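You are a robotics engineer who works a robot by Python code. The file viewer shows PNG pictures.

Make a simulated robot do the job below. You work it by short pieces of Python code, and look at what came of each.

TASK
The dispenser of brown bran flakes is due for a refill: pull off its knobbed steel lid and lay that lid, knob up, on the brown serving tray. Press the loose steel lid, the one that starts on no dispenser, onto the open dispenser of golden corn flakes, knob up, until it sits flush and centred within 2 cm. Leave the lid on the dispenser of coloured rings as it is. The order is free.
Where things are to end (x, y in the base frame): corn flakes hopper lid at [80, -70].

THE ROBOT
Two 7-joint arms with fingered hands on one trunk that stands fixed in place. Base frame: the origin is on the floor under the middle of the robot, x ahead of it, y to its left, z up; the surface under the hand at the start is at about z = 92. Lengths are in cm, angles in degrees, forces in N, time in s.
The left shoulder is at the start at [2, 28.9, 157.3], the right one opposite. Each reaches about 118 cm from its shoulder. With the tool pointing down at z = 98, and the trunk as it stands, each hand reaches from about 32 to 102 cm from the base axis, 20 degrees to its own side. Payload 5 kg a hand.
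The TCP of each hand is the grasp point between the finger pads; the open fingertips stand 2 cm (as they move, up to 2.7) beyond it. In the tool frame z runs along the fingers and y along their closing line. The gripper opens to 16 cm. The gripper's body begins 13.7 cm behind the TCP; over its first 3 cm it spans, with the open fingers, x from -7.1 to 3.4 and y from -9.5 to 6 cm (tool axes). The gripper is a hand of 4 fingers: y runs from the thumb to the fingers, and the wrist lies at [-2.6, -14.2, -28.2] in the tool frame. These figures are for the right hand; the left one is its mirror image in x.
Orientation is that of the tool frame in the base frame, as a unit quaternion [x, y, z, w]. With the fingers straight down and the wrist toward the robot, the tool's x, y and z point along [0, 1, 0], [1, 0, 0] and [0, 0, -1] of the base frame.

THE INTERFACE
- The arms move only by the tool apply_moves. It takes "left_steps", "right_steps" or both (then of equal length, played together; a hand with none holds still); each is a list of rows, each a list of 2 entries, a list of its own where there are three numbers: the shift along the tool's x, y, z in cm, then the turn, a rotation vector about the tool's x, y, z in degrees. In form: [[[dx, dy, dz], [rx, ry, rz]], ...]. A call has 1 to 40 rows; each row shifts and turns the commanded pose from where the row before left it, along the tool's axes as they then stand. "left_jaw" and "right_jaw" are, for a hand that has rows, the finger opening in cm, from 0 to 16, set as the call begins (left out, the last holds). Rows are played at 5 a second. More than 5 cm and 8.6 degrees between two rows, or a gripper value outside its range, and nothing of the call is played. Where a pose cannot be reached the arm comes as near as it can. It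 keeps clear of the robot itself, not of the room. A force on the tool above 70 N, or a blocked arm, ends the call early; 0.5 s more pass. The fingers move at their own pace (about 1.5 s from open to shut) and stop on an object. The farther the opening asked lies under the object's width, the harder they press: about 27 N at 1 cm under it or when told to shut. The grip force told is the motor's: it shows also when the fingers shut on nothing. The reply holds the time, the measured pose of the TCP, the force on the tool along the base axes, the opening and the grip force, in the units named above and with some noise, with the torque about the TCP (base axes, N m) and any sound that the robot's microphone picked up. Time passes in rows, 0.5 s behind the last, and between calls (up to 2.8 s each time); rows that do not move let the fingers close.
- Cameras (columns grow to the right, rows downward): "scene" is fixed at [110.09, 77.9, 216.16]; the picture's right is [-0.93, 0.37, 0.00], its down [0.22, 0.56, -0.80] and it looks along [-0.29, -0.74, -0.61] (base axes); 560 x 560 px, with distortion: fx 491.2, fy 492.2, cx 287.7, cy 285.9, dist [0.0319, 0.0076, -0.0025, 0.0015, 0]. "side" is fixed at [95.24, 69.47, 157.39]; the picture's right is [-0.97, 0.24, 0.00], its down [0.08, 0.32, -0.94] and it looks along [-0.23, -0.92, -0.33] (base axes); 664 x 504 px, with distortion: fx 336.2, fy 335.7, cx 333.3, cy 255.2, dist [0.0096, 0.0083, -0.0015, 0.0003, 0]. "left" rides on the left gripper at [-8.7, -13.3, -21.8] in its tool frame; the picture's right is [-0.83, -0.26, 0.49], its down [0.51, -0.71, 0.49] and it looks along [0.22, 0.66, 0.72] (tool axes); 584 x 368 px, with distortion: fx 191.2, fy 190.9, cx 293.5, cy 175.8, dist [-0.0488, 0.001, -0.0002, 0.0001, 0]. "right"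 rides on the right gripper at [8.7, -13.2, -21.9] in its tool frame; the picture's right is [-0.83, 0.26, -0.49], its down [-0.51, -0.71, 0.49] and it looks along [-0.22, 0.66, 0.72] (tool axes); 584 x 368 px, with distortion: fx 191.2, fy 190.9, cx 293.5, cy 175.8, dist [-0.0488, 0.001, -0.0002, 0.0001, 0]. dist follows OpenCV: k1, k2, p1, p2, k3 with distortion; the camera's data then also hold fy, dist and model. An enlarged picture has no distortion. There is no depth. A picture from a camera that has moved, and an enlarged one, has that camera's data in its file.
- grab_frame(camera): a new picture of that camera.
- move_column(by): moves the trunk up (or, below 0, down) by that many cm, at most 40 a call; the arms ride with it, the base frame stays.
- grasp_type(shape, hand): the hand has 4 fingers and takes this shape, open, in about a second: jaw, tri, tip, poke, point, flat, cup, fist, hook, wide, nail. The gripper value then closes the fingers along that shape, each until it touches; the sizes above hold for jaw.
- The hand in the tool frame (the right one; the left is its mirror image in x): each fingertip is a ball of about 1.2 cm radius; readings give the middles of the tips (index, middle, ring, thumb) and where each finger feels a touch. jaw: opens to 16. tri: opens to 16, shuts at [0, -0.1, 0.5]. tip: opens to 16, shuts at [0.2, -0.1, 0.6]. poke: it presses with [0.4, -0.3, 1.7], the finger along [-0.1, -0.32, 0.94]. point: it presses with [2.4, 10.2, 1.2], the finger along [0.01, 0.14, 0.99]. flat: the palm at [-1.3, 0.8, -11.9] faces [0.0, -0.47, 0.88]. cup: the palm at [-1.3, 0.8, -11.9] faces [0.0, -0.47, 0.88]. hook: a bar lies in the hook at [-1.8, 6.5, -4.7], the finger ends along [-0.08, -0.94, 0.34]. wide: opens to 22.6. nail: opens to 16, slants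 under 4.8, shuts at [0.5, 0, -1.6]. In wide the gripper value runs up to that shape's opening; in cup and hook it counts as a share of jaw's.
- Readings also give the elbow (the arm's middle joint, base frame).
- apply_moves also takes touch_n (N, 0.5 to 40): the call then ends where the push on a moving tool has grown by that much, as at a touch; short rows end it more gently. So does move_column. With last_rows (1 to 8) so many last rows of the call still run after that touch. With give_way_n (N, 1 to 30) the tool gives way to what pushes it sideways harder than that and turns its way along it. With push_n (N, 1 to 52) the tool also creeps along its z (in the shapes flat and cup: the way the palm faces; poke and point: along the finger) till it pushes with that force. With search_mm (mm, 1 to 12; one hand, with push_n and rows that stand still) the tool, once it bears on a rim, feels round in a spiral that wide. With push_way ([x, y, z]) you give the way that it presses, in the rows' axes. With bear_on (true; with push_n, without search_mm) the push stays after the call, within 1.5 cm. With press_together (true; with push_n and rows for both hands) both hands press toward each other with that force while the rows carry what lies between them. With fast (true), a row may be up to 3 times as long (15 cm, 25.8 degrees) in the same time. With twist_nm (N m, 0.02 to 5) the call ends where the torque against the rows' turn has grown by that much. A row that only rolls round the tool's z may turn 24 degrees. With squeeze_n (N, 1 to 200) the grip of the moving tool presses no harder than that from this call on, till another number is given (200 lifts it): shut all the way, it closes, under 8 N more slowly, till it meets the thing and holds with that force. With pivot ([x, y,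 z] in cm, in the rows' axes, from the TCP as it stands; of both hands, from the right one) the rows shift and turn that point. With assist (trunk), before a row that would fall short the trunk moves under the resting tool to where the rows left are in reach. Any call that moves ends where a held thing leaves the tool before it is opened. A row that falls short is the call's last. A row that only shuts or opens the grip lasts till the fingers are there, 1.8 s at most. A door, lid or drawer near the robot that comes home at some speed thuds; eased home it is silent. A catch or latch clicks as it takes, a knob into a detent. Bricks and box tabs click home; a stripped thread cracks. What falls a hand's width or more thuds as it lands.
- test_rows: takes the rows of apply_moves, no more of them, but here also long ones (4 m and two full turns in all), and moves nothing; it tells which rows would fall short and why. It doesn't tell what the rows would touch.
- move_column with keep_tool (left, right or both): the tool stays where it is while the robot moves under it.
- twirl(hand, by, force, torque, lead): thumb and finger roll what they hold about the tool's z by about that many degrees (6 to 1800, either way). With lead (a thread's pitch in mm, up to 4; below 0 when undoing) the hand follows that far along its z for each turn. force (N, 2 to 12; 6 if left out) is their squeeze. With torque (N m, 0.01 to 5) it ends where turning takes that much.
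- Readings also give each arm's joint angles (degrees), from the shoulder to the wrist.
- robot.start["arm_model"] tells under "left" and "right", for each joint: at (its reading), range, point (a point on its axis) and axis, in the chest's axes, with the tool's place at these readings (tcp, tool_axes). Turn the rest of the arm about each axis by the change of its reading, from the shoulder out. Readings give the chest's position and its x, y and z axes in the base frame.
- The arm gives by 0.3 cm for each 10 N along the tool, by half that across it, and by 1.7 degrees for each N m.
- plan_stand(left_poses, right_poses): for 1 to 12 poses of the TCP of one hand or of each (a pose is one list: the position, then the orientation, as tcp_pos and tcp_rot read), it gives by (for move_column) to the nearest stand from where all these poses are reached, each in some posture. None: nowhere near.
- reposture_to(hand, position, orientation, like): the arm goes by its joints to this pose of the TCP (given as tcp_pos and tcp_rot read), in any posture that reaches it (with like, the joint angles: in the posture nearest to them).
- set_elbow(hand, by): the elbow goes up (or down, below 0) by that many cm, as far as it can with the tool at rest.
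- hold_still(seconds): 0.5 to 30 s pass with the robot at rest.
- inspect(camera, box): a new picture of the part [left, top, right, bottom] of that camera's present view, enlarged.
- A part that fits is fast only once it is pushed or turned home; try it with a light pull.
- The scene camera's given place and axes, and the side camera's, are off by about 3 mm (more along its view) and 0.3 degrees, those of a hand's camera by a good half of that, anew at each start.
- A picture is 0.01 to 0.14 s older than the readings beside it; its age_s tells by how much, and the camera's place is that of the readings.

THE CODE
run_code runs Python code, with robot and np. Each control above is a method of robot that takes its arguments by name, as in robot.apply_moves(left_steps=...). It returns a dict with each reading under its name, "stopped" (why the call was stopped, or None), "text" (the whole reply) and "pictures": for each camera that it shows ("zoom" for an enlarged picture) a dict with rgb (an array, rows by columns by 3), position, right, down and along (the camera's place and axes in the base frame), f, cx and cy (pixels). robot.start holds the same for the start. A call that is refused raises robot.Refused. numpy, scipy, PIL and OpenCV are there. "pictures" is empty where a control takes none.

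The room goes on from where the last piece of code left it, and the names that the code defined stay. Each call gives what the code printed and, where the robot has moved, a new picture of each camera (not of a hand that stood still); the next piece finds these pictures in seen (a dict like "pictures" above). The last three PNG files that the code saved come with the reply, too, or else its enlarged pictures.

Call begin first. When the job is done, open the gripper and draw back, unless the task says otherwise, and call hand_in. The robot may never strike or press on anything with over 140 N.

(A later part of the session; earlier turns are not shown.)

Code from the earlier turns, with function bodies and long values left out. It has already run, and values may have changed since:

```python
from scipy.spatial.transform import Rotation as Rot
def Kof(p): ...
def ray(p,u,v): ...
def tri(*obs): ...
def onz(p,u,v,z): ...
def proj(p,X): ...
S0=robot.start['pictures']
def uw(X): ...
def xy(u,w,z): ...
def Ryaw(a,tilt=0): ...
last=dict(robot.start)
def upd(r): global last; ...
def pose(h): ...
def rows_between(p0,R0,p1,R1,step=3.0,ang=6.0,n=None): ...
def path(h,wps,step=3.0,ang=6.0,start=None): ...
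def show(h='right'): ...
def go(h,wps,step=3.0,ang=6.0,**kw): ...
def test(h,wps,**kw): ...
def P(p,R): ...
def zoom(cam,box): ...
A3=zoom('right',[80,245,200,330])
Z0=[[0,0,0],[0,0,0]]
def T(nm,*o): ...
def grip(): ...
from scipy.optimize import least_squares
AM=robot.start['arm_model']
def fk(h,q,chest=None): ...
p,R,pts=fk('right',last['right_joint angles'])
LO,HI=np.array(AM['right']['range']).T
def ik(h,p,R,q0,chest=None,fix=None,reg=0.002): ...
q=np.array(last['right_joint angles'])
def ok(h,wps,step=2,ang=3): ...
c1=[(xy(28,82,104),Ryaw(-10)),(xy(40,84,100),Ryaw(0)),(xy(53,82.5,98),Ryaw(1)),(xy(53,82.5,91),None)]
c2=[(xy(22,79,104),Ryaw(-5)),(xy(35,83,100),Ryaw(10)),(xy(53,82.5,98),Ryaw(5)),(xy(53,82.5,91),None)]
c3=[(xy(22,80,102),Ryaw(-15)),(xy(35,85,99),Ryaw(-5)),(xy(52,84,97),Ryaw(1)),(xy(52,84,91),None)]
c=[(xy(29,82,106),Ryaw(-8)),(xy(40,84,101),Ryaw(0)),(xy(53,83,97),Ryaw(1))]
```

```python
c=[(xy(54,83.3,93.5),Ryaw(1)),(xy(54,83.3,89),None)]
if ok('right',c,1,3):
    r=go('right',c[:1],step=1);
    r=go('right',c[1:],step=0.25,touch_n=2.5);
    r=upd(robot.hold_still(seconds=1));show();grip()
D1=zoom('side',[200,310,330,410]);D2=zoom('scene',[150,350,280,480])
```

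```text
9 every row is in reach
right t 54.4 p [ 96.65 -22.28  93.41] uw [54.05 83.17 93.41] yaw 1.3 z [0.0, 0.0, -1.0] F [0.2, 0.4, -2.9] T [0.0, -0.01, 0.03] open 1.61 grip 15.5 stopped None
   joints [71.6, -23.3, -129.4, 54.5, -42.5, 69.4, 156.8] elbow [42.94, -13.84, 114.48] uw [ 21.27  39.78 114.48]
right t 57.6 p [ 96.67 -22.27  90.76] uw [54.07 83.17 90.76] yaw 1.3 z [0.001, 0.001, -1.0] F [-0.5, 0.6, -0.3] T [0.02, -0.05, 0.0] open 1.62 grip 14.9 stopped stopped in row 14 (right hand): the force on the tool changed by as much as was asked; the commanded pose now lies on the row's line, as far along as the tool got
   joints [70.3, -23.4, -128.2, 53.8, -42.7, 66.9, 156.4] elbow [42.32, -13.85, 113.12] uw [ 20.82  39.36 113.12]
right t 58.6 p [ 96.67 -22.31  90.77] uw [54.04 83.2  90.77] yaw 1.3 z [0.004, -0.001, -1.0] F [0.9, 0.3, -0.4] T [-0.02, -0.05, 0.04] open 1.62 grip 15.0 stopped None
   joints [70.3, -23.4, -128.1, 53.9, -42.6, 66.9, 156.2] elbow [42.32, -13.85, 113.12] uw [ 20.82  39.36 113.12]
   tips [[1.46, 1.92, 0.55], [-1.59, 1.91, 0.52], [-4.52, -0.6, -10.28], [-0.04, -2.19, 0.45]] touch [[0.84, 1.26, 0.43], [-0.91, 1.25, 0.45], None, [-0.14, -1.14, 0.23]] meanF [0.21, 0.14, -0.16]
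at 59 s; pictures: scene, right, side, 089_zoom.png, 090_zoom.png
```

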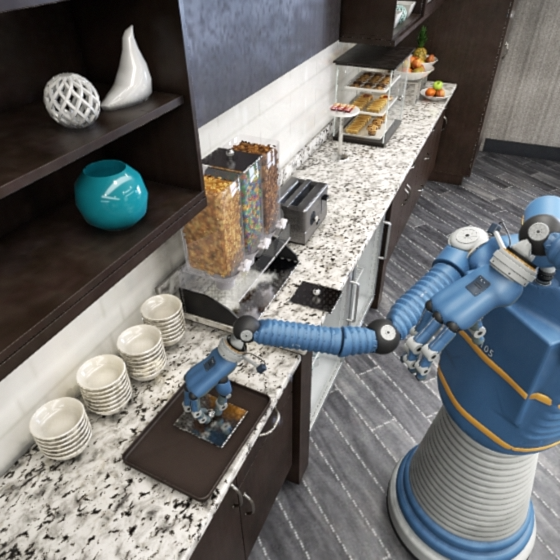

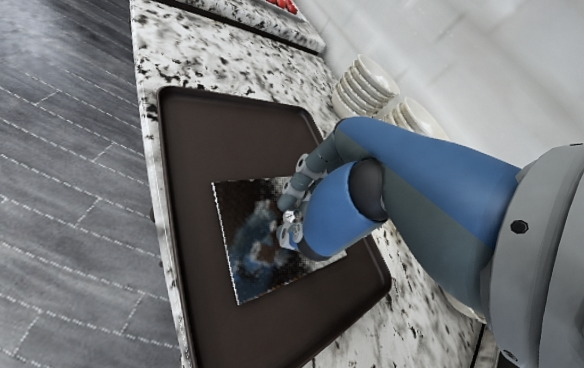

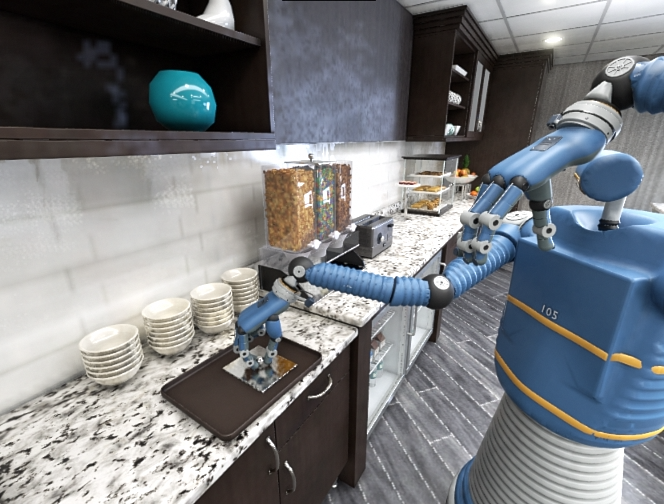

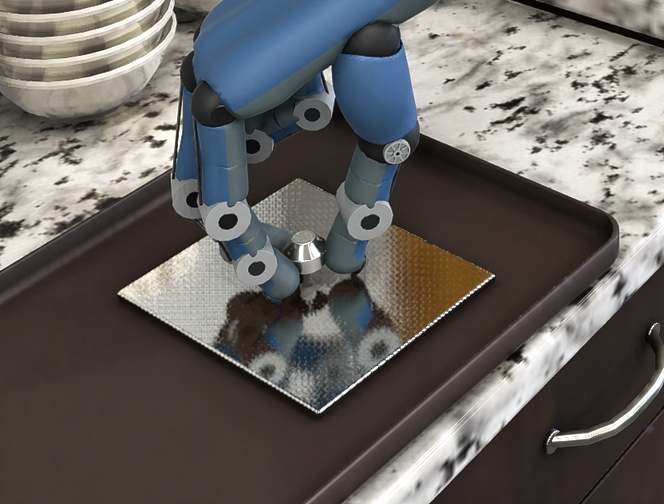

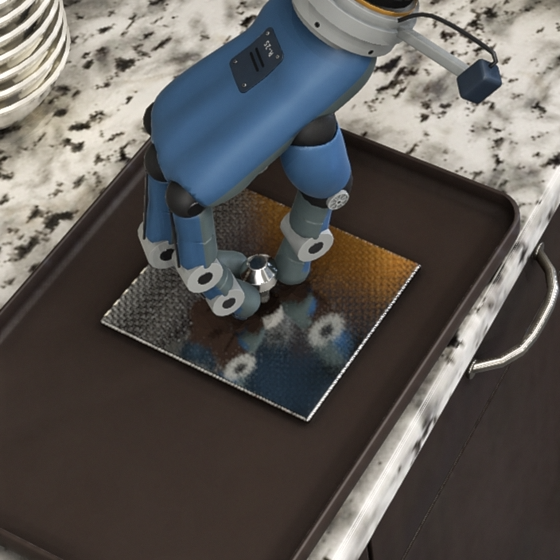

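```python
r=upd(robot.apply_moves(right_steps=[Z0]*5,right_jaw=6.5));show();grip()
c=[(xy(54,83.2,96),Ryaw(1)),(xy(50,84,100),Ryaw(1))]
if ok('right',c,1.5,3): r=go('right',c,step=1.5)
D1=zoom('side',[200,310,330,410]);D2=zoom('scene',[150,350,280,480])
```

```text
right t 60.9 p [ 96.66 -22.31  90.79] uw [54.03 83.19 90.79] yaw 1.1 z [0.001, -0.001, -1.0] F [-0.4, 0.4, 0.2] T [-0.01, -0.01, 0.01] open 6.57 grip 0.1 stopped None
   joints [70.4, -23.3, -128.2, 53.8, -42.7, 67.0, 156.3] elbow [42.32, -13.85, 113.12] uw [ 20.82  39.36 113.12]
   tips [[1.5, 4.46, 0.54], [-1.59, 4.56, 0.6], [-4.48, -1.06, -8.74], [-0.05, -4.6, 0.55]] touch [[0.84, 1.26, 0.43], [-0.91, 1.25, 0.45], None, [-0.14, -1.14, 0.23]] meanF [0.02, 0.01, -0.12]
8 every row is in reach
right t 63.0 p [ 94.36 -25.8  100.03] uw [ 49.95  84.11 100.03] yaw 1.0 z [0.004, 0.004, -1.0] F [0.2, -0.1, 0.0] T [0.02, -0.02, -0.01] open 6.57 grip 0.2 stopped None
   joints [74.7, -24.4, -127.8, 62.3, -43.6, 76.5, 152.0] elbow [43.25, -12.75, 116.42] uw [ 22.25  39.22 116.42]
at 63 s; pictures: scene, right, side, 095_zoom.png, 096_zoom.png
```

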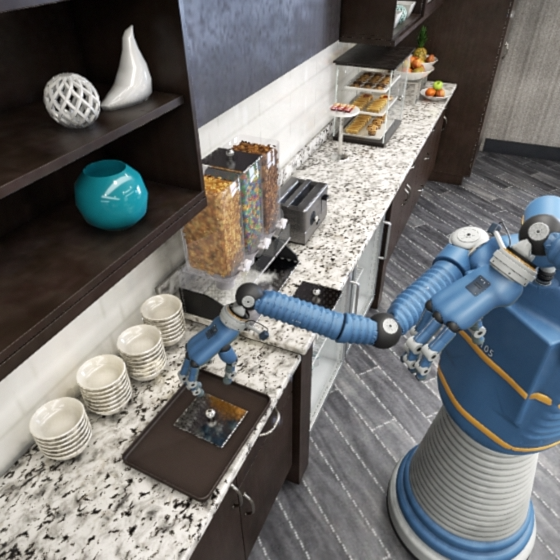

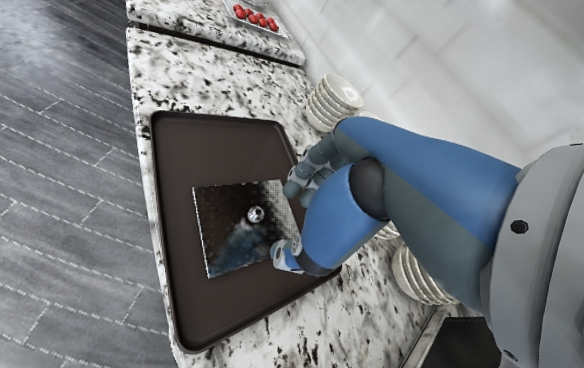

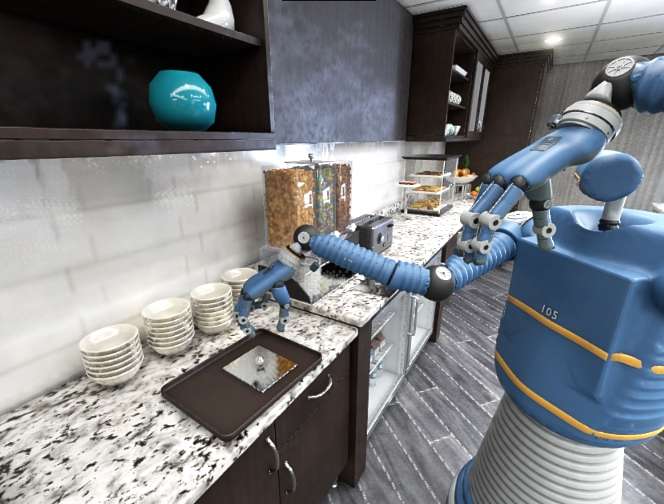

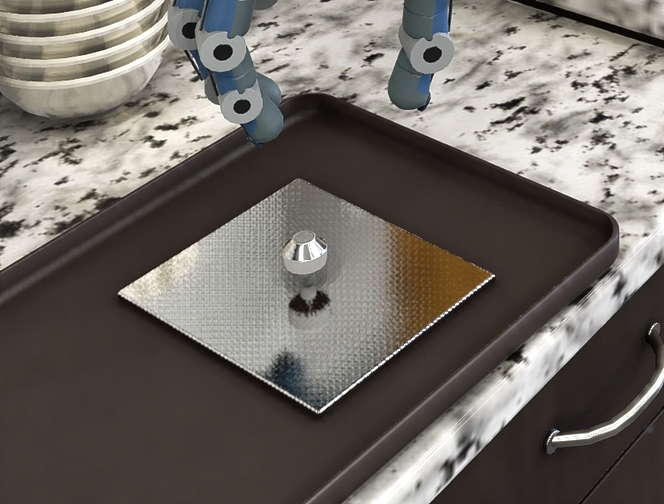

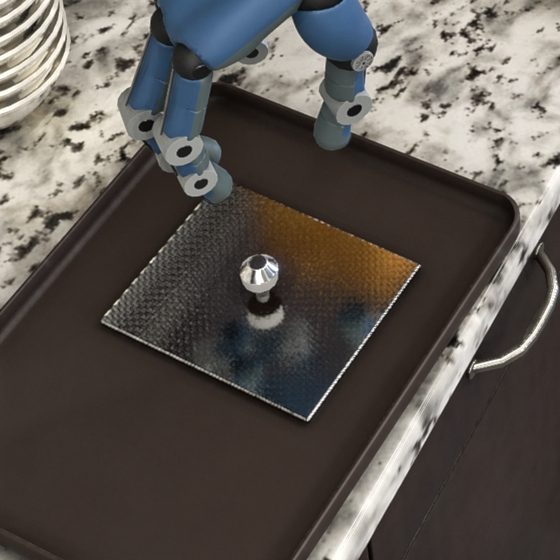

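```python
def scan(pp,RR,cz,rng=range(-145,146,15)):
    ch=[1,-0.55,cz]
    for j3 in rng:
        for q0 in (np.array([100,10,-90,80,-90,60,110.]),np.array([70,-10,-140,80,-40,80,150.]),np.array([100,20,70,60,110,70,-110.])):
            q0=q0.copy();q0[2]=j3
            s,e=ik('right',pp,RR,q0,chest=ch,fix=(2,j3))
            if e<0.3 and abs(s[2]-j3)<1: print('  ',j3,s.round(0),'elbow uw',uw(fk('right',s,ch)[2][3]).round(0));break
for nm,pp,cz in [('corn',[80,-70,149.4],167),('corn',[80,-70,149.4],160),('loose',[42.5,-61.3,94.5],125),('loose',[42.5,-61.3,94.5],150)]:
    print(nm,cz);scan(np.array(pp),Ryaw(-32),cz,range(-145,60,15))
```

```text
corn 167
   -145 [  68.   12. -145.   70.  -26.   94.  166.] elbow uw [  3.  59. 153.]
   -130 [  75.    4. -130.   70.  -41.   87.  156.] elbow uw [  9.  57. 158.]
   -115 [  84.   -1. -115.   70.  -55.   79.  149.] elbow uw [ 12.  55. 164.]
   -100 [  93.   -4. -100.   70.  -68.   70.  144.] elbow uw [ 14.  53. 170.]
   -85 [102.  -5. -85.  70. -80.  60. 141.] elbow uw [ 13.  53. 176.]
   -70 [112.  -3. -70.  70. -94.  50. 140.] elbow uw [ 11.  52. 183.]
   -55 [ 120.    2.  -55.   70. -111.   40.  143.] elbow uw [  7.  53. 188.]
   -40 [ 128.    9.  -40.   70. -134.   30.  154.] elbow uw [  1.  54. 192.]
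   -10 [138.  29. -10.  70. -31. -27.  24.] elbow uw [-13.  58. 194.]
   5 [138.  39.   5.  70. -59. -35.  39.] elbow uw [-19.  60. 191.]
   20 [136.  47.  20.  70. -76. -43.  45.] elbow uw [-23.  62. 187.]
   35 [130.  54.  35.  70. -87. -51.  46.] elbow uw [-26.  64. 183.]
   50 [123.  58.  50.  70. -96. -57.  46.] elbow uw [-27.  65. 180.]
corn 160
   -145 [  76.   12. -145.   67.  -30.   96.  165.] elbow uw [  4.  60. 152.]
   -130 [  82.    5. -130.   67.  -46.   90.  156.] elbow uw [  9.  58. 156.]
   -115 [  90.   -0. -115.   67.  -61.   81.  150.] elbow uw [ 12.  55. 162.]
   -100 [  99.   -3. -100.   67.  -74.   72.  146.] elbow uw [ 13.  54. 168.]
   -85 [108.  -4. -85.  67. -87.  63. 144.] elbow uw [ 12.  52. 174.]
   -70 [ 117.   -2.  -70.   67. -102.   53.  145.] elbow uw [  9.  52. 179.]
   -55 [ 125.    3.  -55.   67. -120.   43.  150.] elbow uw [  5.  52. 184.]
   -40 [ 133.    9.  -40.   67. -144.   35.  161.] elbow uw [ -0.  53. 188.]
   -25 [138.  18. -25.  67.   5. -31.   0.] elbow uw [ -7.  54. 190.]
   -10 [142.  28. -10.  67. -28. -34.  20.] elbow uw [-14.  56. 189.]
   5 [142.  37.   5.  67. -53. -40.  33.] elbow uw [-19.  59. 186.]
   20 [140.  45.  20.  67. -70. -48.  39.] elbow uw [-23.  61. 183.]
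   35 [135.  52.  35.  67. -83. -56.  41.] elbow uw [-25.  63. 179.]
   50 [128.  56.  50.  67. -92. -62.  42.] elbow uw [-27.  64. 175.]
loose 125
   -130 [ -41.   63. -130.  137.   49.   87. -127.] elbow uw [-54.  45. 110.]
   -115 [  52.  -11. -115.  137.  -32.  113.  121.] elbow uw [11. 43. 99.]
   -100 [  72.  -17. -100.  137.  -44.  100.  104.] elbow uw [ 18.  44. 112.]
   -85 [ 91. -18. -85. 137. -50.  85.  90.] elbow uw [ 20.  45. 125.]
   -70 [110. -14. -70. 137. -53.  69.  77.] elbow uw [ 17.  46. 139.]
   -55 [131.  -3. -55. 137. -52.  49.  60.] elbow uw [  6.  47. 153.]
   -40 [161.  25. -40. 137.  -9.  23.  -6.] elbow uw [-22.  48. 162.]
   50 [ 139.  117.   50.  137. -131.  -87.   53.] elbow uw [-54.  45. 110.]
loose 150
   -145 [ -15.   11. -145.  123.   15.   79. -172.] elbow uw [-32.  24. 107.]
   -130 [   2.   -8. -130.  123.    6.   84.  161.] elbow uw [-13.  23. 106.]
   -115 [  18.  -17. -115.  123.   -2.   85.  141.] elbow uw [ -1.  25. 109.]
   -100 [  34.  -22. -100.  123.   -8.   84.  125.] elbow uw [  8.  29. 115.]
   -85 [ 49. -23. -85. 123. -13.  81. 110.] elbow uw [ 14.  35. 122.]
   -70 [ 65. -19. -70. 123. -17.  77.  94.] elbow uw [ 18.  41. 131.]
   -55 [ 81. -12. -55. 123. -20.  71.  76.] elbow uw [ 17.  48. 141.]
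   -40 [ 97.   3. -40. 123. -22.  62.  52.] elbow uw [ 10.  57. 153.]
   -25 [114.  30. -25. 123. -16.  51.  14.] elbow uw [ -9.  64. 163.]
   20 [ 121.  101.   20.  123. -162.  -53.   90.] elbow uw [-52.  51. 144.]
   35 [ 102.   95.   35.  123. -164.  -51.   97.] elbow uw [-51.  53. 147.]
   50 [  86.   94.   50.  123. -164.  -51.  100.] elbow uw [-50.  54. 148.]
at 63 s; pictures: none, as the robot has not moved
```

```python
c=[(xy(38,83,103),Ryaw(-3)),(xy(28,81,106),Ryaw(-12)),(xy(14,75,106),Ryaw(-26))]
if ok('right',c,2.5,4):
    r=go('right',c,step=2.5,ang=4)
    r=upd(robot.move_column(by=20,keep_tool='right'));show();print(r['trunk travel left (down, up)'])
    c=[(xy(-17,70,104),Ryaw(-32))]
    if ok('right',c,2.5,4): r=go('right',c,step=2.5,ang=4)
```

```text
17 every row is in reach
right t 66.9 p [ 62.3  -44.38 106.1 ] uw [ 13.99  75.2  106.1 ] yaw -26.1 z [0.004, 0.0, -1.0] F [0.0, 0.4, 0.1] T [0.03, 0.05, -0.03] open 6.57 grip 0.1 stopped None
   joints [57.2, -23.5, -143.8, 122.2, -47.9, 109.4, 145.0] elbow [38.75, -12.75, 105.08] uw [ 19.02  36.09 105.08]
right t 67.9 p [ 62.29 -44.34 106.07] uw [ 14.01  75.17 106.07] yaw -26.1 z [-0.003, 0.001, -1.0] F [0.0, 0.4, 0.3] T [-0.05, -0.01, 0.02] open 6.57 grip 0.0 stopped None
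   joints [54.3, -23.5, -143.9, 122.5, -46.0, 108.3, 146.0] elbow [37.4, -12.61, 105.04] uw [ 18.14  35.05 105.04]
[-27.8, 41.2]
13 every row is in reach
right t 71.7 p [ 36.35 -62.05 104.28] uw [-16.96  69.89 104.28] yaw -31.7 z [-0.004, -0.0, -1.0] F [0.7, 0.3, 0.1] T [-0.04, 0.01, -0.04] open 6.57 grip 0.1 stopped None
   joints [81.9, -9.7, -104.5, 141.9, -56.9, 107.4, 90.7] elbow [46.33, -24.68, 122.14] uw [ 16.18  49.94 122.14]
at 72 s; pictures: scene, right, left, side
```

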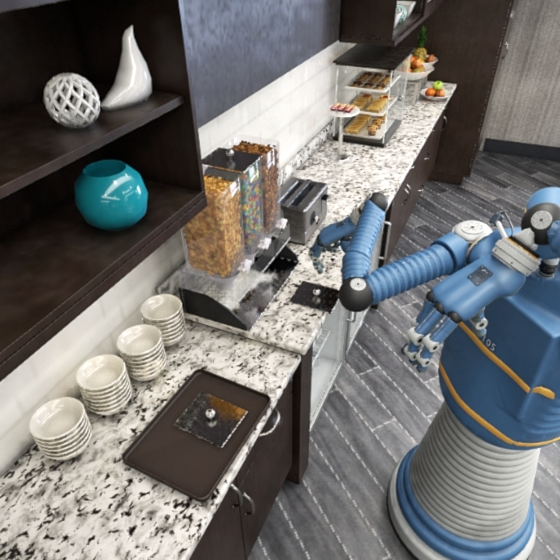

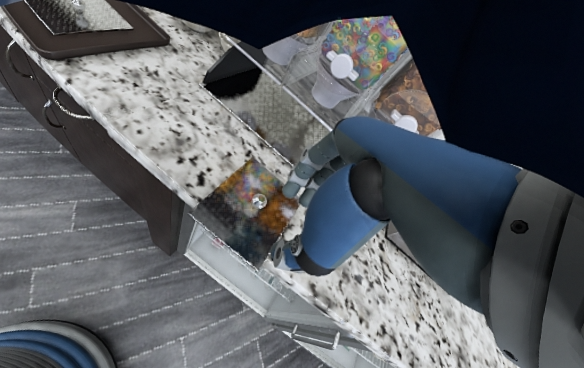

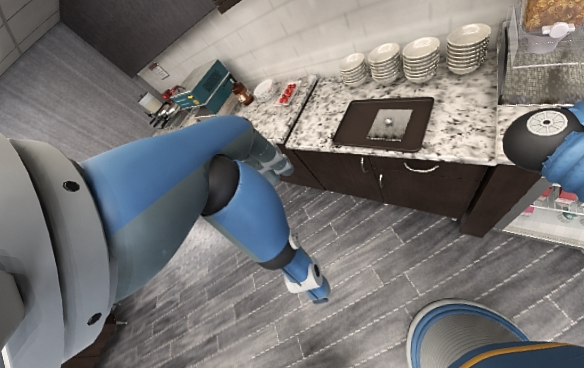

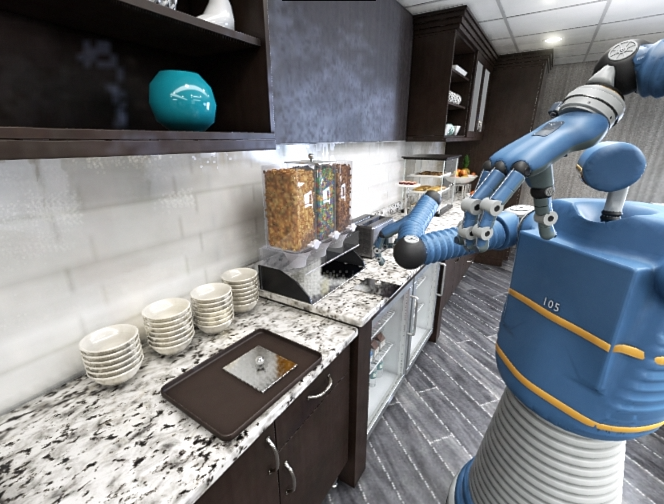

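```python
r=upd(robot.move_column(by=20,keep_tool='right'));show();print(r['text'])
```

```text
right t 75.2 p [ 36.4  -62.07 104.21] uw [-16.93  69.93 104.21] yaw -31.7 z [-0.005, 0.002, -1.0] F [-0.2, -0.2, 0.9] T [-0.02, -0.01, 0.02] open 6.57 grip 0.0 stopped None
   joints [68.6, -14.7, -78.9, 137.8, -26.8, 95.0, 90.9] elbow [42.69, -20.84, 130.68] uw [ 16.23  44.65 130.68]
time_s: 75.2
left_tcp_pos: [47.83, 16.43, 159.11]
left_tcp_rot: [0.707, 0.707, 0.001, -0.001]
left_ft_force: [0.1, -0.5, 0.0]
left_ft_torque: [0.02, -0.03, 0.02]
left_opening: 15.94
left_grasp_force: 0.1
left_shape: jaw
left_fingertips: [[-1.14, 9.1, 0.43], [1.88, 9.15, 0.51], [4.83, 9.28, -0.09], [0.05, -9.23, 0.3]]
left_joint angles: [155.0, 42.6, 75.1, 116.3, 110.0, 85.3, -109.8]
left_elbow: [17.53, 56.7, 179.39]
right_tcp_pos: [36.4, -62.07, 104.21]
right_tcp_rot: [0.873, 0.487, -0.002, -0.002]
right_ft_force: [-0.2, -0.2, 0.9]
right_ft_torque: [-0.02, -0.01, 0.02]
right_opening: 6.57
right_grasp_force: 0.0
right_shape: tri
right_fingertips: [[1.5, 4.46, 0.54], [-1.59, 4.56, 0.6], [-4.48, -1.06, -8.74], [0.0, -4.64, 0.47]]
right_joint angles: [68.6, -14.7, -78.9, 137.8, -26.8, 95.0, 90.9]
right_elbow: [42.69, -20.84, 130.68]
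trunk travel left (down, up): [-47.8, 21.2]
chest position: [0.76, -0.06, 147.46]
chest axes: [[1.0, 0.0, -0.0052], [0.0, 1.0, 0.0005], [0.0052, -0.0005, 1.0]]
at 75 s; pictures: scene, left, side
```

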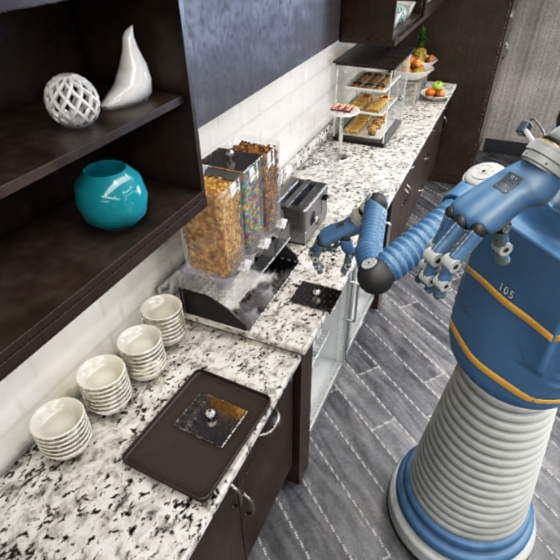

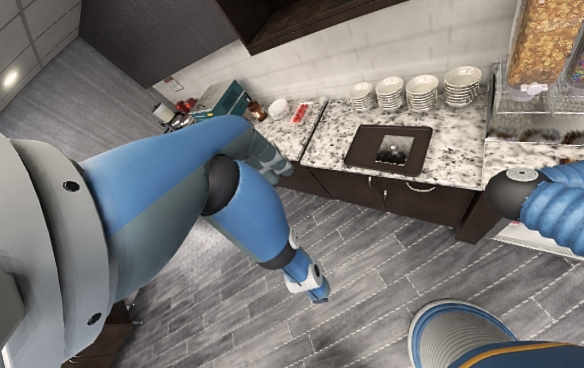

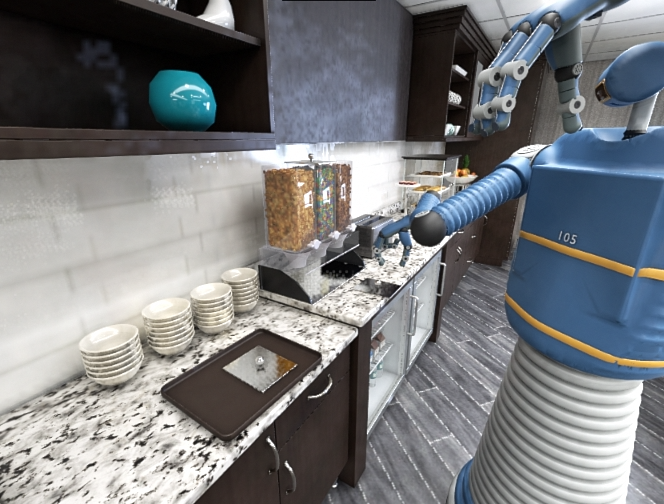

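```python
E1=zoom('right',[180,145,330,275])
c=[([42.5,-61.4,101.5],Ryaw(-32))]
if ok('right',c,1.5,4): r=go('right',c,step=1.5,ang=4)
r=upd(robot.hold_still(seconds=0.6));show()
E2=zoom('right',[190,160,340,310]);E3=zoom('side',[350,245,410,305])
```

```text
5 every row is in reach
right t 76.8 p [ 42.57 -61.48 101.66] uw [-12.09  73.8  101.66] yaw -32.3 z [-0.004, -0.002, -1.0] F [-0.3, -0.1, 0.1] T [-0.03, 0.0, -0.01] open 6.57 grip 0.1 stopped None
   joints [69.6, -19.8, -78.6, 131.6, -26.7, 84.5, 96.5] elbow [42.71, -17.1, 131.95] uw [ 18.84  41.97 131.95]
right t 77.4 p [ 42.57 -61.46 101.62] uw [-12.07  73.78 101.62] yaw -32.2 z [-0.003, -0.004, -1.0] F [-0.4, 0.4, 0.4] T [0.03, 0.01, 0.0] open 6.57 grip 0.0 stopped None
   joints [69.5, -19.8, -78.5, 131.6, -26.4, 84.6, 96.4] elbow [42.17, -17.08, 131.99] uw [ 18.47  41.58 131.99]
at 77 s; pictures: scene, right, side, 106_zoom.png, 110_zoom.png, 111_zoom.png
```

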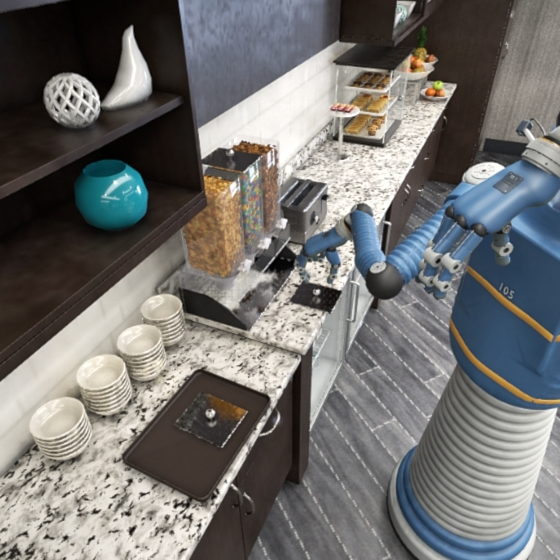

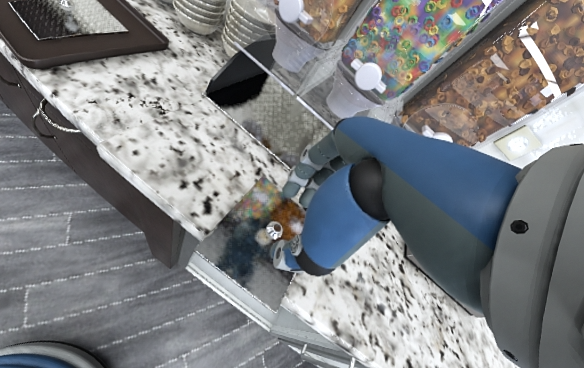

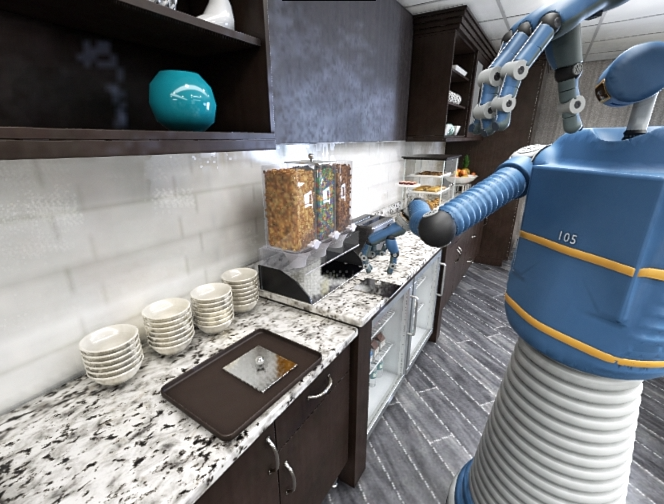

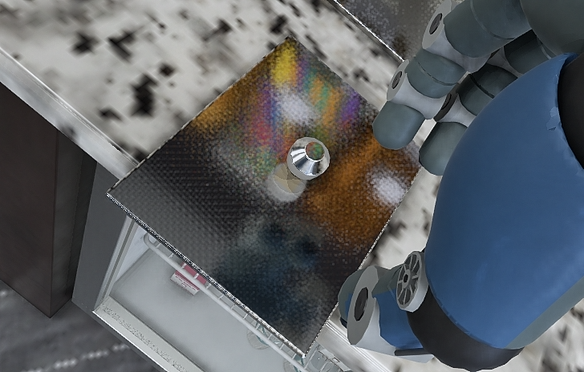

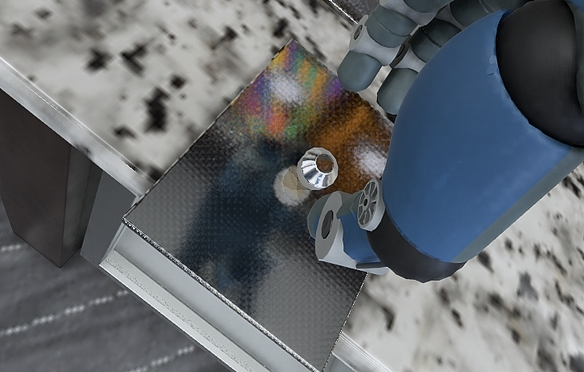

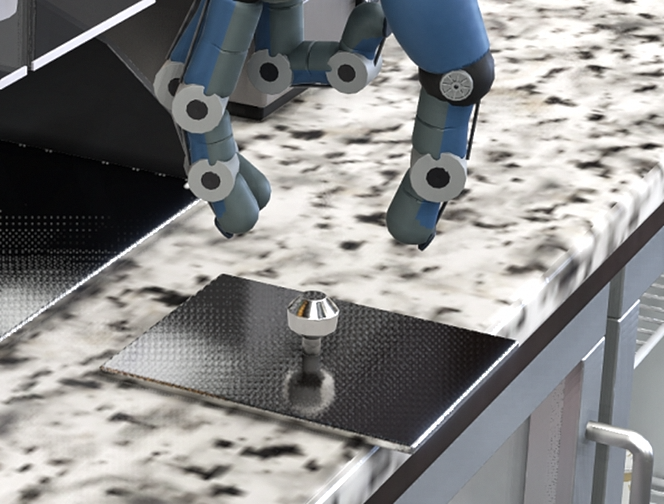

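```python
T('top',(E1,314,150),(E2,324,163))
T('top+A3',(E1,314,150),(E2,324,163),(A3,290,172))
T('top+all',(E1,314,150),(E2,324,163),(A3,290,172),(E3,315,295))
T('c1',(E1,291,36),(E2,293,39),(A3,292,44));T('c2',(E1,106,193),(E2,123,218),(A3,111,264));T('c3',(E1,304,356),(A3,302,319))
for z in (96.0,96.2,96.4): print(z,onz(E1,314,150,z),onz(E2,324,163,z),onz(A3,290,172,z))
for z in (92.2,92.5):
    c=np.array([onz(E1,*q,z) for q in [(291,36),(106,193),(304,356)]]);d1=c[0]-c[1];d2=c[1]-c[2]
    print(z,np.linalg.norm(d1),np.linalg.norm(d2),np.degrees(np.arctan2(d1[1],d1[0])),np.degrees(np.arctan2(d2[1],d2[0])),(c[0]+c[2])/2)
```

```text
top [ 42.53 -61.28  96.32] uw [-11.98  73.62  96.32] [0.02, 0.02]
top+A3 [ 42.48 -61.16  96.53] uw [-11.93  73.51  96.53] [0.06, 0.02, 0.06]
top+all [ 42.35 -61.07  96.61] uw [-11.96  73.35  96.61] [0.09, 0.09, 0.19, 0.35]
c1 [ 53.98 -62.33  92.92] uw [-4.47 82.33 92.92] [0.11, 0.09, 0.2]
c2 [ 41.4  -49.7   93.24] uw [-4.74 64.51 93.24] [0.09, 0.05, 0.11]
c3 [ 30.96 -60.19  92.94] uw [-19.54  64.8   92.94] [0.08, 0.08]
96.0 [ 42.67 -61.44  96.  ] [ 42.59 -61.43  96.  ] [ 42.59 -61.08  96.  ]
96.2 [ 42.58 -61.35  96.2 ] [ 42.55 -61.32  96.2 ] [ 42.57 -61.1   96.2 ]
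96.4 [ 42.5  -61.26  96.4 ] [ 42.5  -61.22  96.4 ] [ 42.55 -61.12  96.4 ]
92.2 18.14539161810648 15.179124418065351 -45.453732640944025 44.787562951679455 [ 42.66 -61.6   92.2 ]
92.5 17.98500218129351 15.044954196338198 -45.45373264094401 44.78756295167943 [ 42.55 -61.48  92.5 ]
at 77 s; pictures: none, as the robot has not moved
```

```python
KL=np.array([42.55,-61.35,94.9])
c=[(KL,Ryaw(-32))]
if ok('right',c,0.8,4):
    r=go('right',c,step=0.8,touch_n=3)
    r=upd(robot.apply_moves(right_steps=[Z0]*3,right_jaw=4.5));show()
C1=zoom('right',[245,170,345,270]);C2=zoom('side',[350,255,410,305])
print(proj(C1,[42.55,-61.35,96.2]))
```

```text
9 every row is in reach
right t 80.7 p [ 42.53 -61.22  94.77] uw [-11.93  73.58  94.77] yaw -32.1 z [0.009, 0.005, -1.0] F [0.2, -0.6, -0.3] T [0.03, -0.05, -0.01] open 6.57 grip 0.1 stopped None
   joints [66.2, -19.3, -72.0, 126.5, -18.7, 80.1, 94.3] elbow [41.36, -17.38, 129.28] uw [ 17.68  41.23 129.28]
right t 82.1 p [ 42.51 -61.23  94.8 ] uw [-11.95  73.58  94.8 ] yaw -32.3 z [0.01, 0.003, -1.0] F [-0.3, 0.4, 0.4] T [-0.03, -0.05, -0.01] open 4.66 grip 0.1 stopped None
   joints [66.2, -19.4, -72.0, 126.6, -18.8, 80.0, 94.3] elbow [41.36, -17.38, 129.28] uw [ 17.68  41.23 129.28]
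[[308.16 157.46]]
at 82 s; pictures: scene, right, side, 116_zoom.png, 117_zoom.png
```

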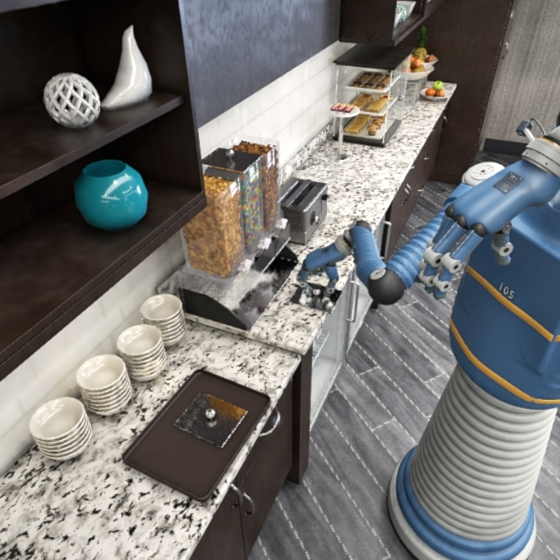

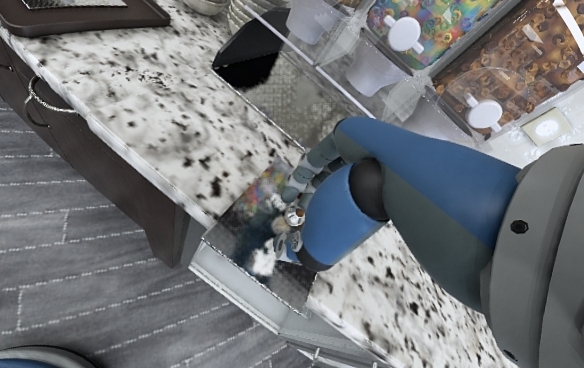

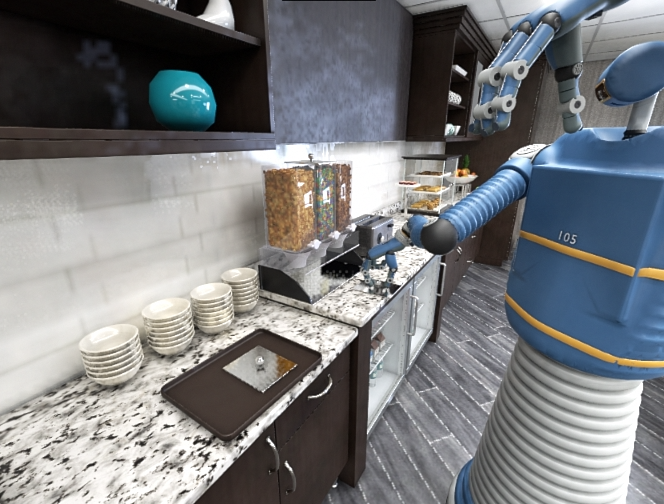

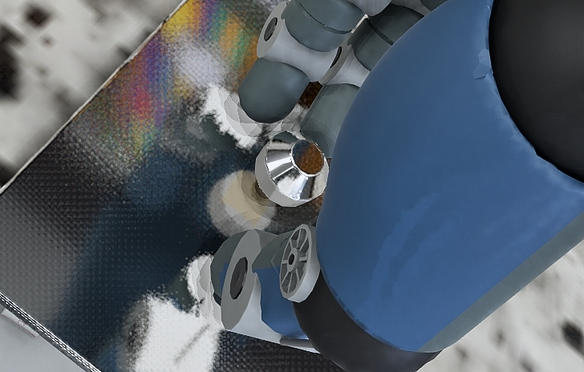

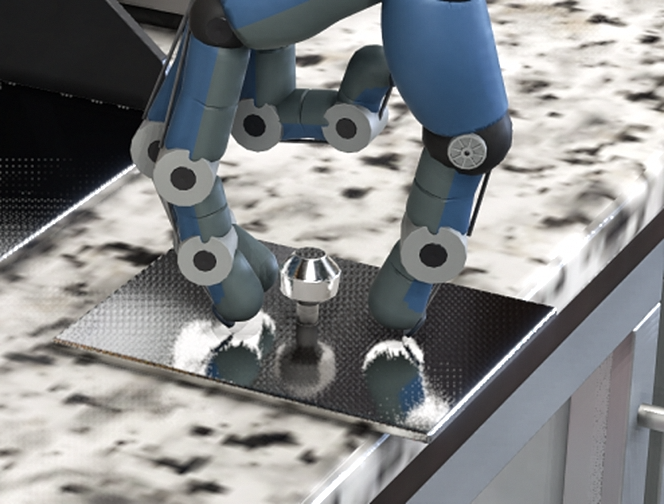

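```python
r=upd(robot.apply_moves(right_steps=[[[-0.08,0,-0.2],[0,0,0]],Z0,Z0]));show()
r=upd(robot.apply_moves(right_steps=[Z0]*8,right_jaw=0,squeeze_n=15));show();grip()
F0=zoom('right',[190,140,350,330])
if r.get('right_touch') and sum(t is not None for t in r['right_touch'])==3:
    r=upd(robot.apply_moves(right_steps=[[[0,0,-0.3],[0,0,0]]]*10+[Z0]*4));show();grip()
F1=zoom('right',[190,140,350,330]);C2=zoom('side',[350,255,410,305])
```

```text
right t 82.8 p [ 42.46 -61.44  95.06] uw [-12.14  73.69  95.06] yaw -32.3 z [0.01, 0.003, -1.0] F [0.0, 0.6, 0.3] T [0.0, 0.04, -0.02] open 4.66 grip 0.0 stopped None
   joints [67.8, -18.8, -70.8, 126.8, -19.3, 79.7, 92.8] elbow [41.84, -17.51, 130.23] uw [ 17.93  41.66 130.23]
right t 85.8 p [ 42.47 -61.4   95.06] uw [-12.1   73.67  95.06] yaw -32.3 z [0.009, 0.005, -1.0] F [-0.5, 0.4, 0.8] T [-0.02, 0.02, 0.0] open 1.66 grip 10.6 stopped None
   joints [67.8, -18.8, -70.8, 126.7, -19.4, 79.7, 92.8] elbow [41.84, -17.51, 130.23] uw [ 17.93  41.66 130.23]
   tips [[1.45, 1.9, 0.57], [-1.54, 2.18, 0.61], [-4.53, -0.72, -10.2], [0.02, -2.08, 0.37]] touch [[0.88, 1.27, 0.5], [-0.94, 1.47, 0.47], None, [-0.07, -0.98, 0.23]] meanF [0.1, 0.26, 0.14]
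right t 88.7 p [ 42.41 -61.41  98.  ] uw [-12.15  73.64  98.  ] yaw -32.2 z [-0.0, 0.004, -1.0] F [0.1, 0.5, -1.4] T [0.02, 0.0, -0.06] open 1.69 grip 15.1 stopped None
   joints [83.2, -13.7, -62.0, 129.3, -26.5, 75.6, 80.0] elbow [45.57, -21.36, 140.82] uw [ 17.94  47.02 140.82]
   tips [[1.49, 1.82, 0.61], [-1.62, 2.2, 0.6], [-4.51, -0.61, -10.29], [-0.04, -2.01, 0.43]] touch [[0.8, 1.19, 0.45], [-1.0, 1.47, 0.45], None, [-0.12, -1.0, 0.19]] meanF [-0.12, -0.19, -1.13]
at 89 s; pictures: scene, right, side, 121_zoom.png, 123_zoom.png, 124_zoom.png
```

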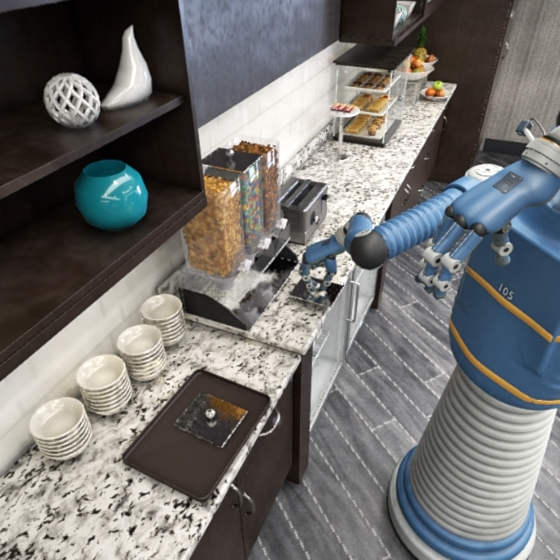

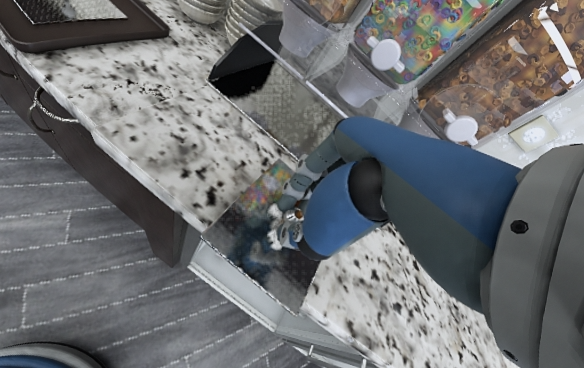

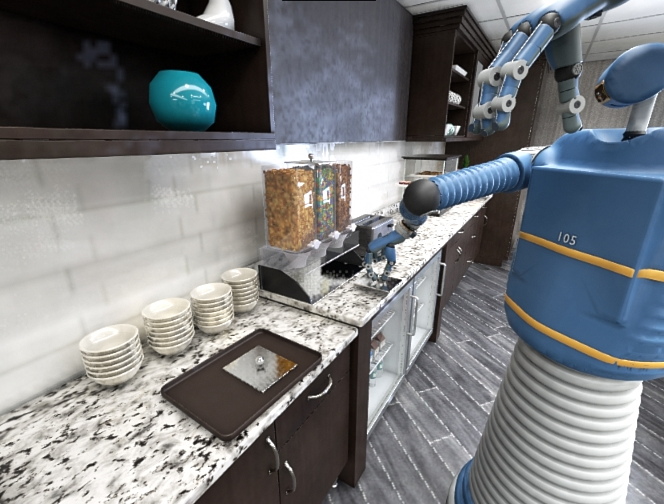

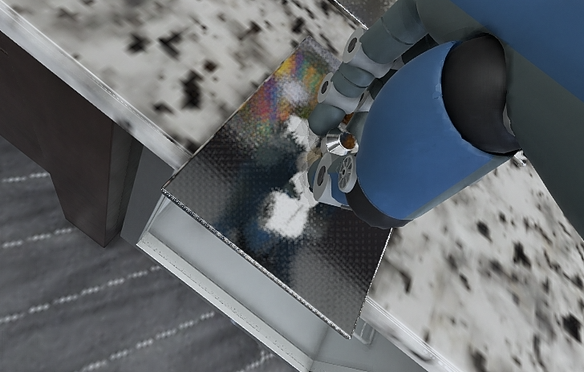

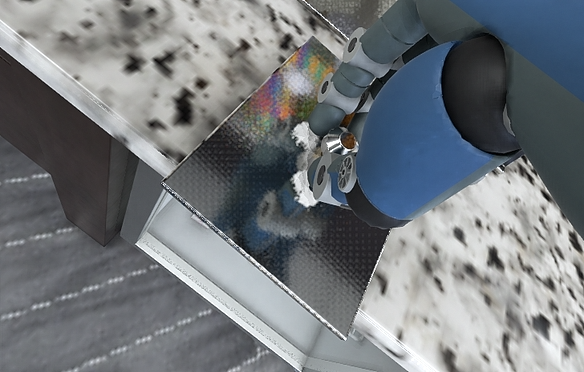

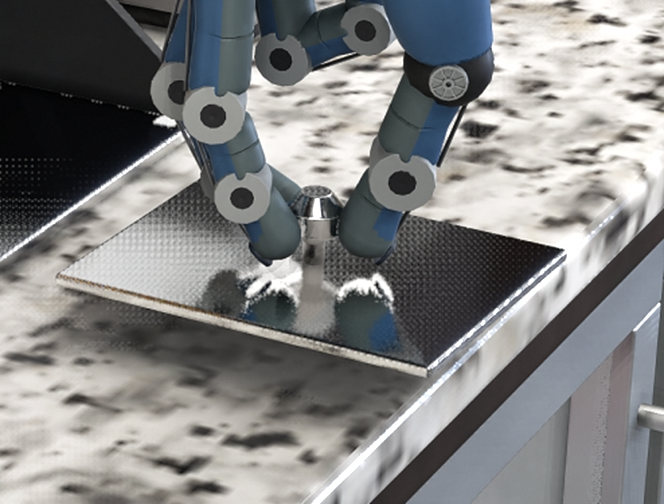

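```python
r=upd(robot.move_column(by=19));show();grip();print(r['trunk travel left (down, up)'])
for c in ([(xy(-10,79,130),Ryaw(-32)),(xy(-8,80,145),None),(xy(-3,81,157),None),(xy(9,90,157),None),([80,-70,156],None),([80,-70,148.5],None)],
          [(xy(-14,79,130),Ryaw(-32)),(xy(-14,80,145),None),(xy(-10,81,157),None),(xy(9,90,157),None),([80,-70,156],None),([80,-70,148.5],None)]):
    ok('right',c,2.5,4)
```

```text
right t 91.7 p [ 42.42 -61.43 116.92] uw [-12.16  73.66 116.92] yaw -32.2 z [-0.0, 0.004, -1.0] F [-0.2, -0.2, -0.9] T [0.0, 0.04, 0.0] open 1.69 grip 15.1 stopped None
   joints [83.2, -13.7, -61.9, 129.4, -26.4, 75.6, 79.9] elbow [45.58, -21.06, 159.48] uw [ 18.16  46.81 159.48]
   tips [[1.49, 1.82, 0.61], [-1.62, 2.2, 0.6], [-4.51, -0.61, -10.29], [-0.04, -2.01, 0.43]] touch [[0.85, 1.19, 0.53], [-0.98, 1.44, 0.48], None, [-0.05, -0.96, 0.29]] meanF [-0.12, -0.19, -1.13]
[-66.8, 2.2]
36 every row is in reach
38 every row is in reach
at 92 s; pictures: scene, right, left, side
```

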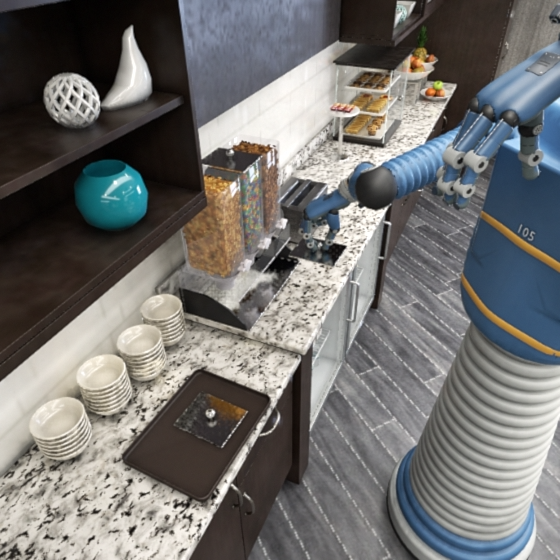

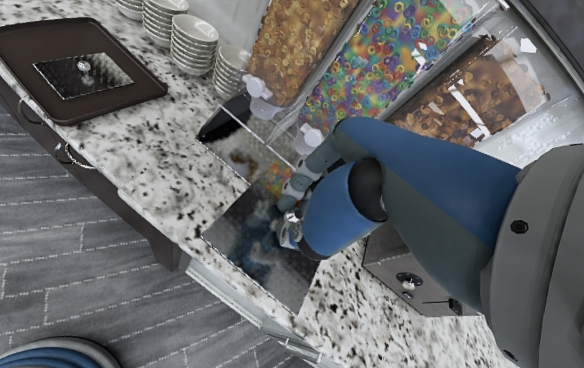

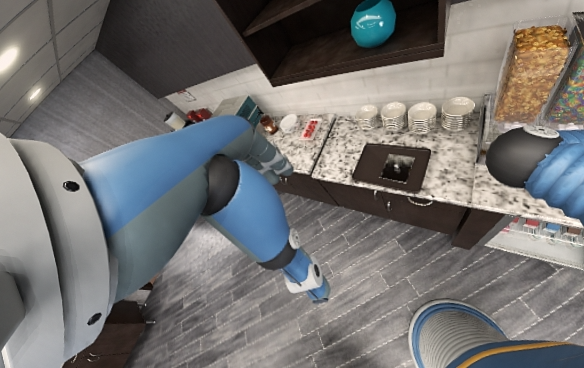

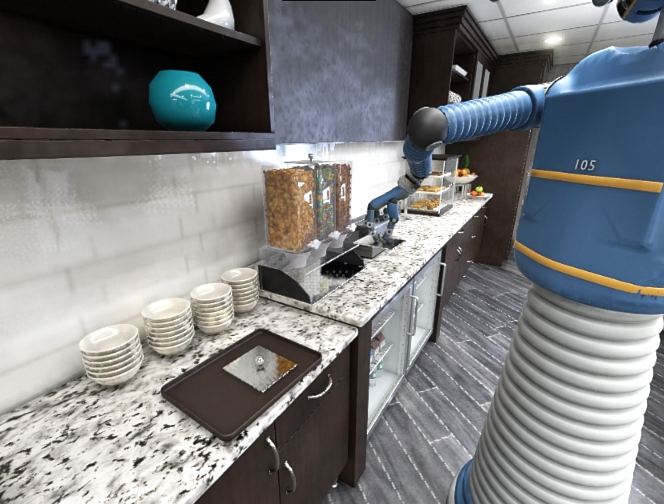

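```python
r=go('right',[(xy(-14,77,130),Ryaw(-32)),(xy(-14,80,145),None),(xy(-10,81,157),None)],step=1.8,ang=3);grip()
G1=zoom('right',[130,40,330,200])
```

```text
right t 97.4 p [ 48.87 -65.05 157.24] uw [-10.03  80.74 157.24] yaw -31.8 z [0.003, -0.005, -1.0] F [0.3, 0.0, -1.6] T [-0.01, 0.0, 0.0] open 1.75 grip 14.7 stopped None
   joints [112.3, -17.2, -97.4, 121.3, -79.0, 80.5, 103.3] elbow [42.21, -18.98, 183.58] uw [ 17.18  42.97 183.58]
   tips [[1.49, 1.82, 0.61], [-1.62, 2.2, 0.6], [-4.51, -0.61, -10.29], [-0.04, -2.01, 0.43]] touch [[0.8, 1.21, 0.51], [-1.02, 1.53, 0.43], None, [-0.17, -0.99, 0.25]] meanF [-0.12, -0.19, -1.13]
at 97 s; pictures: scene, right, side, 131_zoom.png
```

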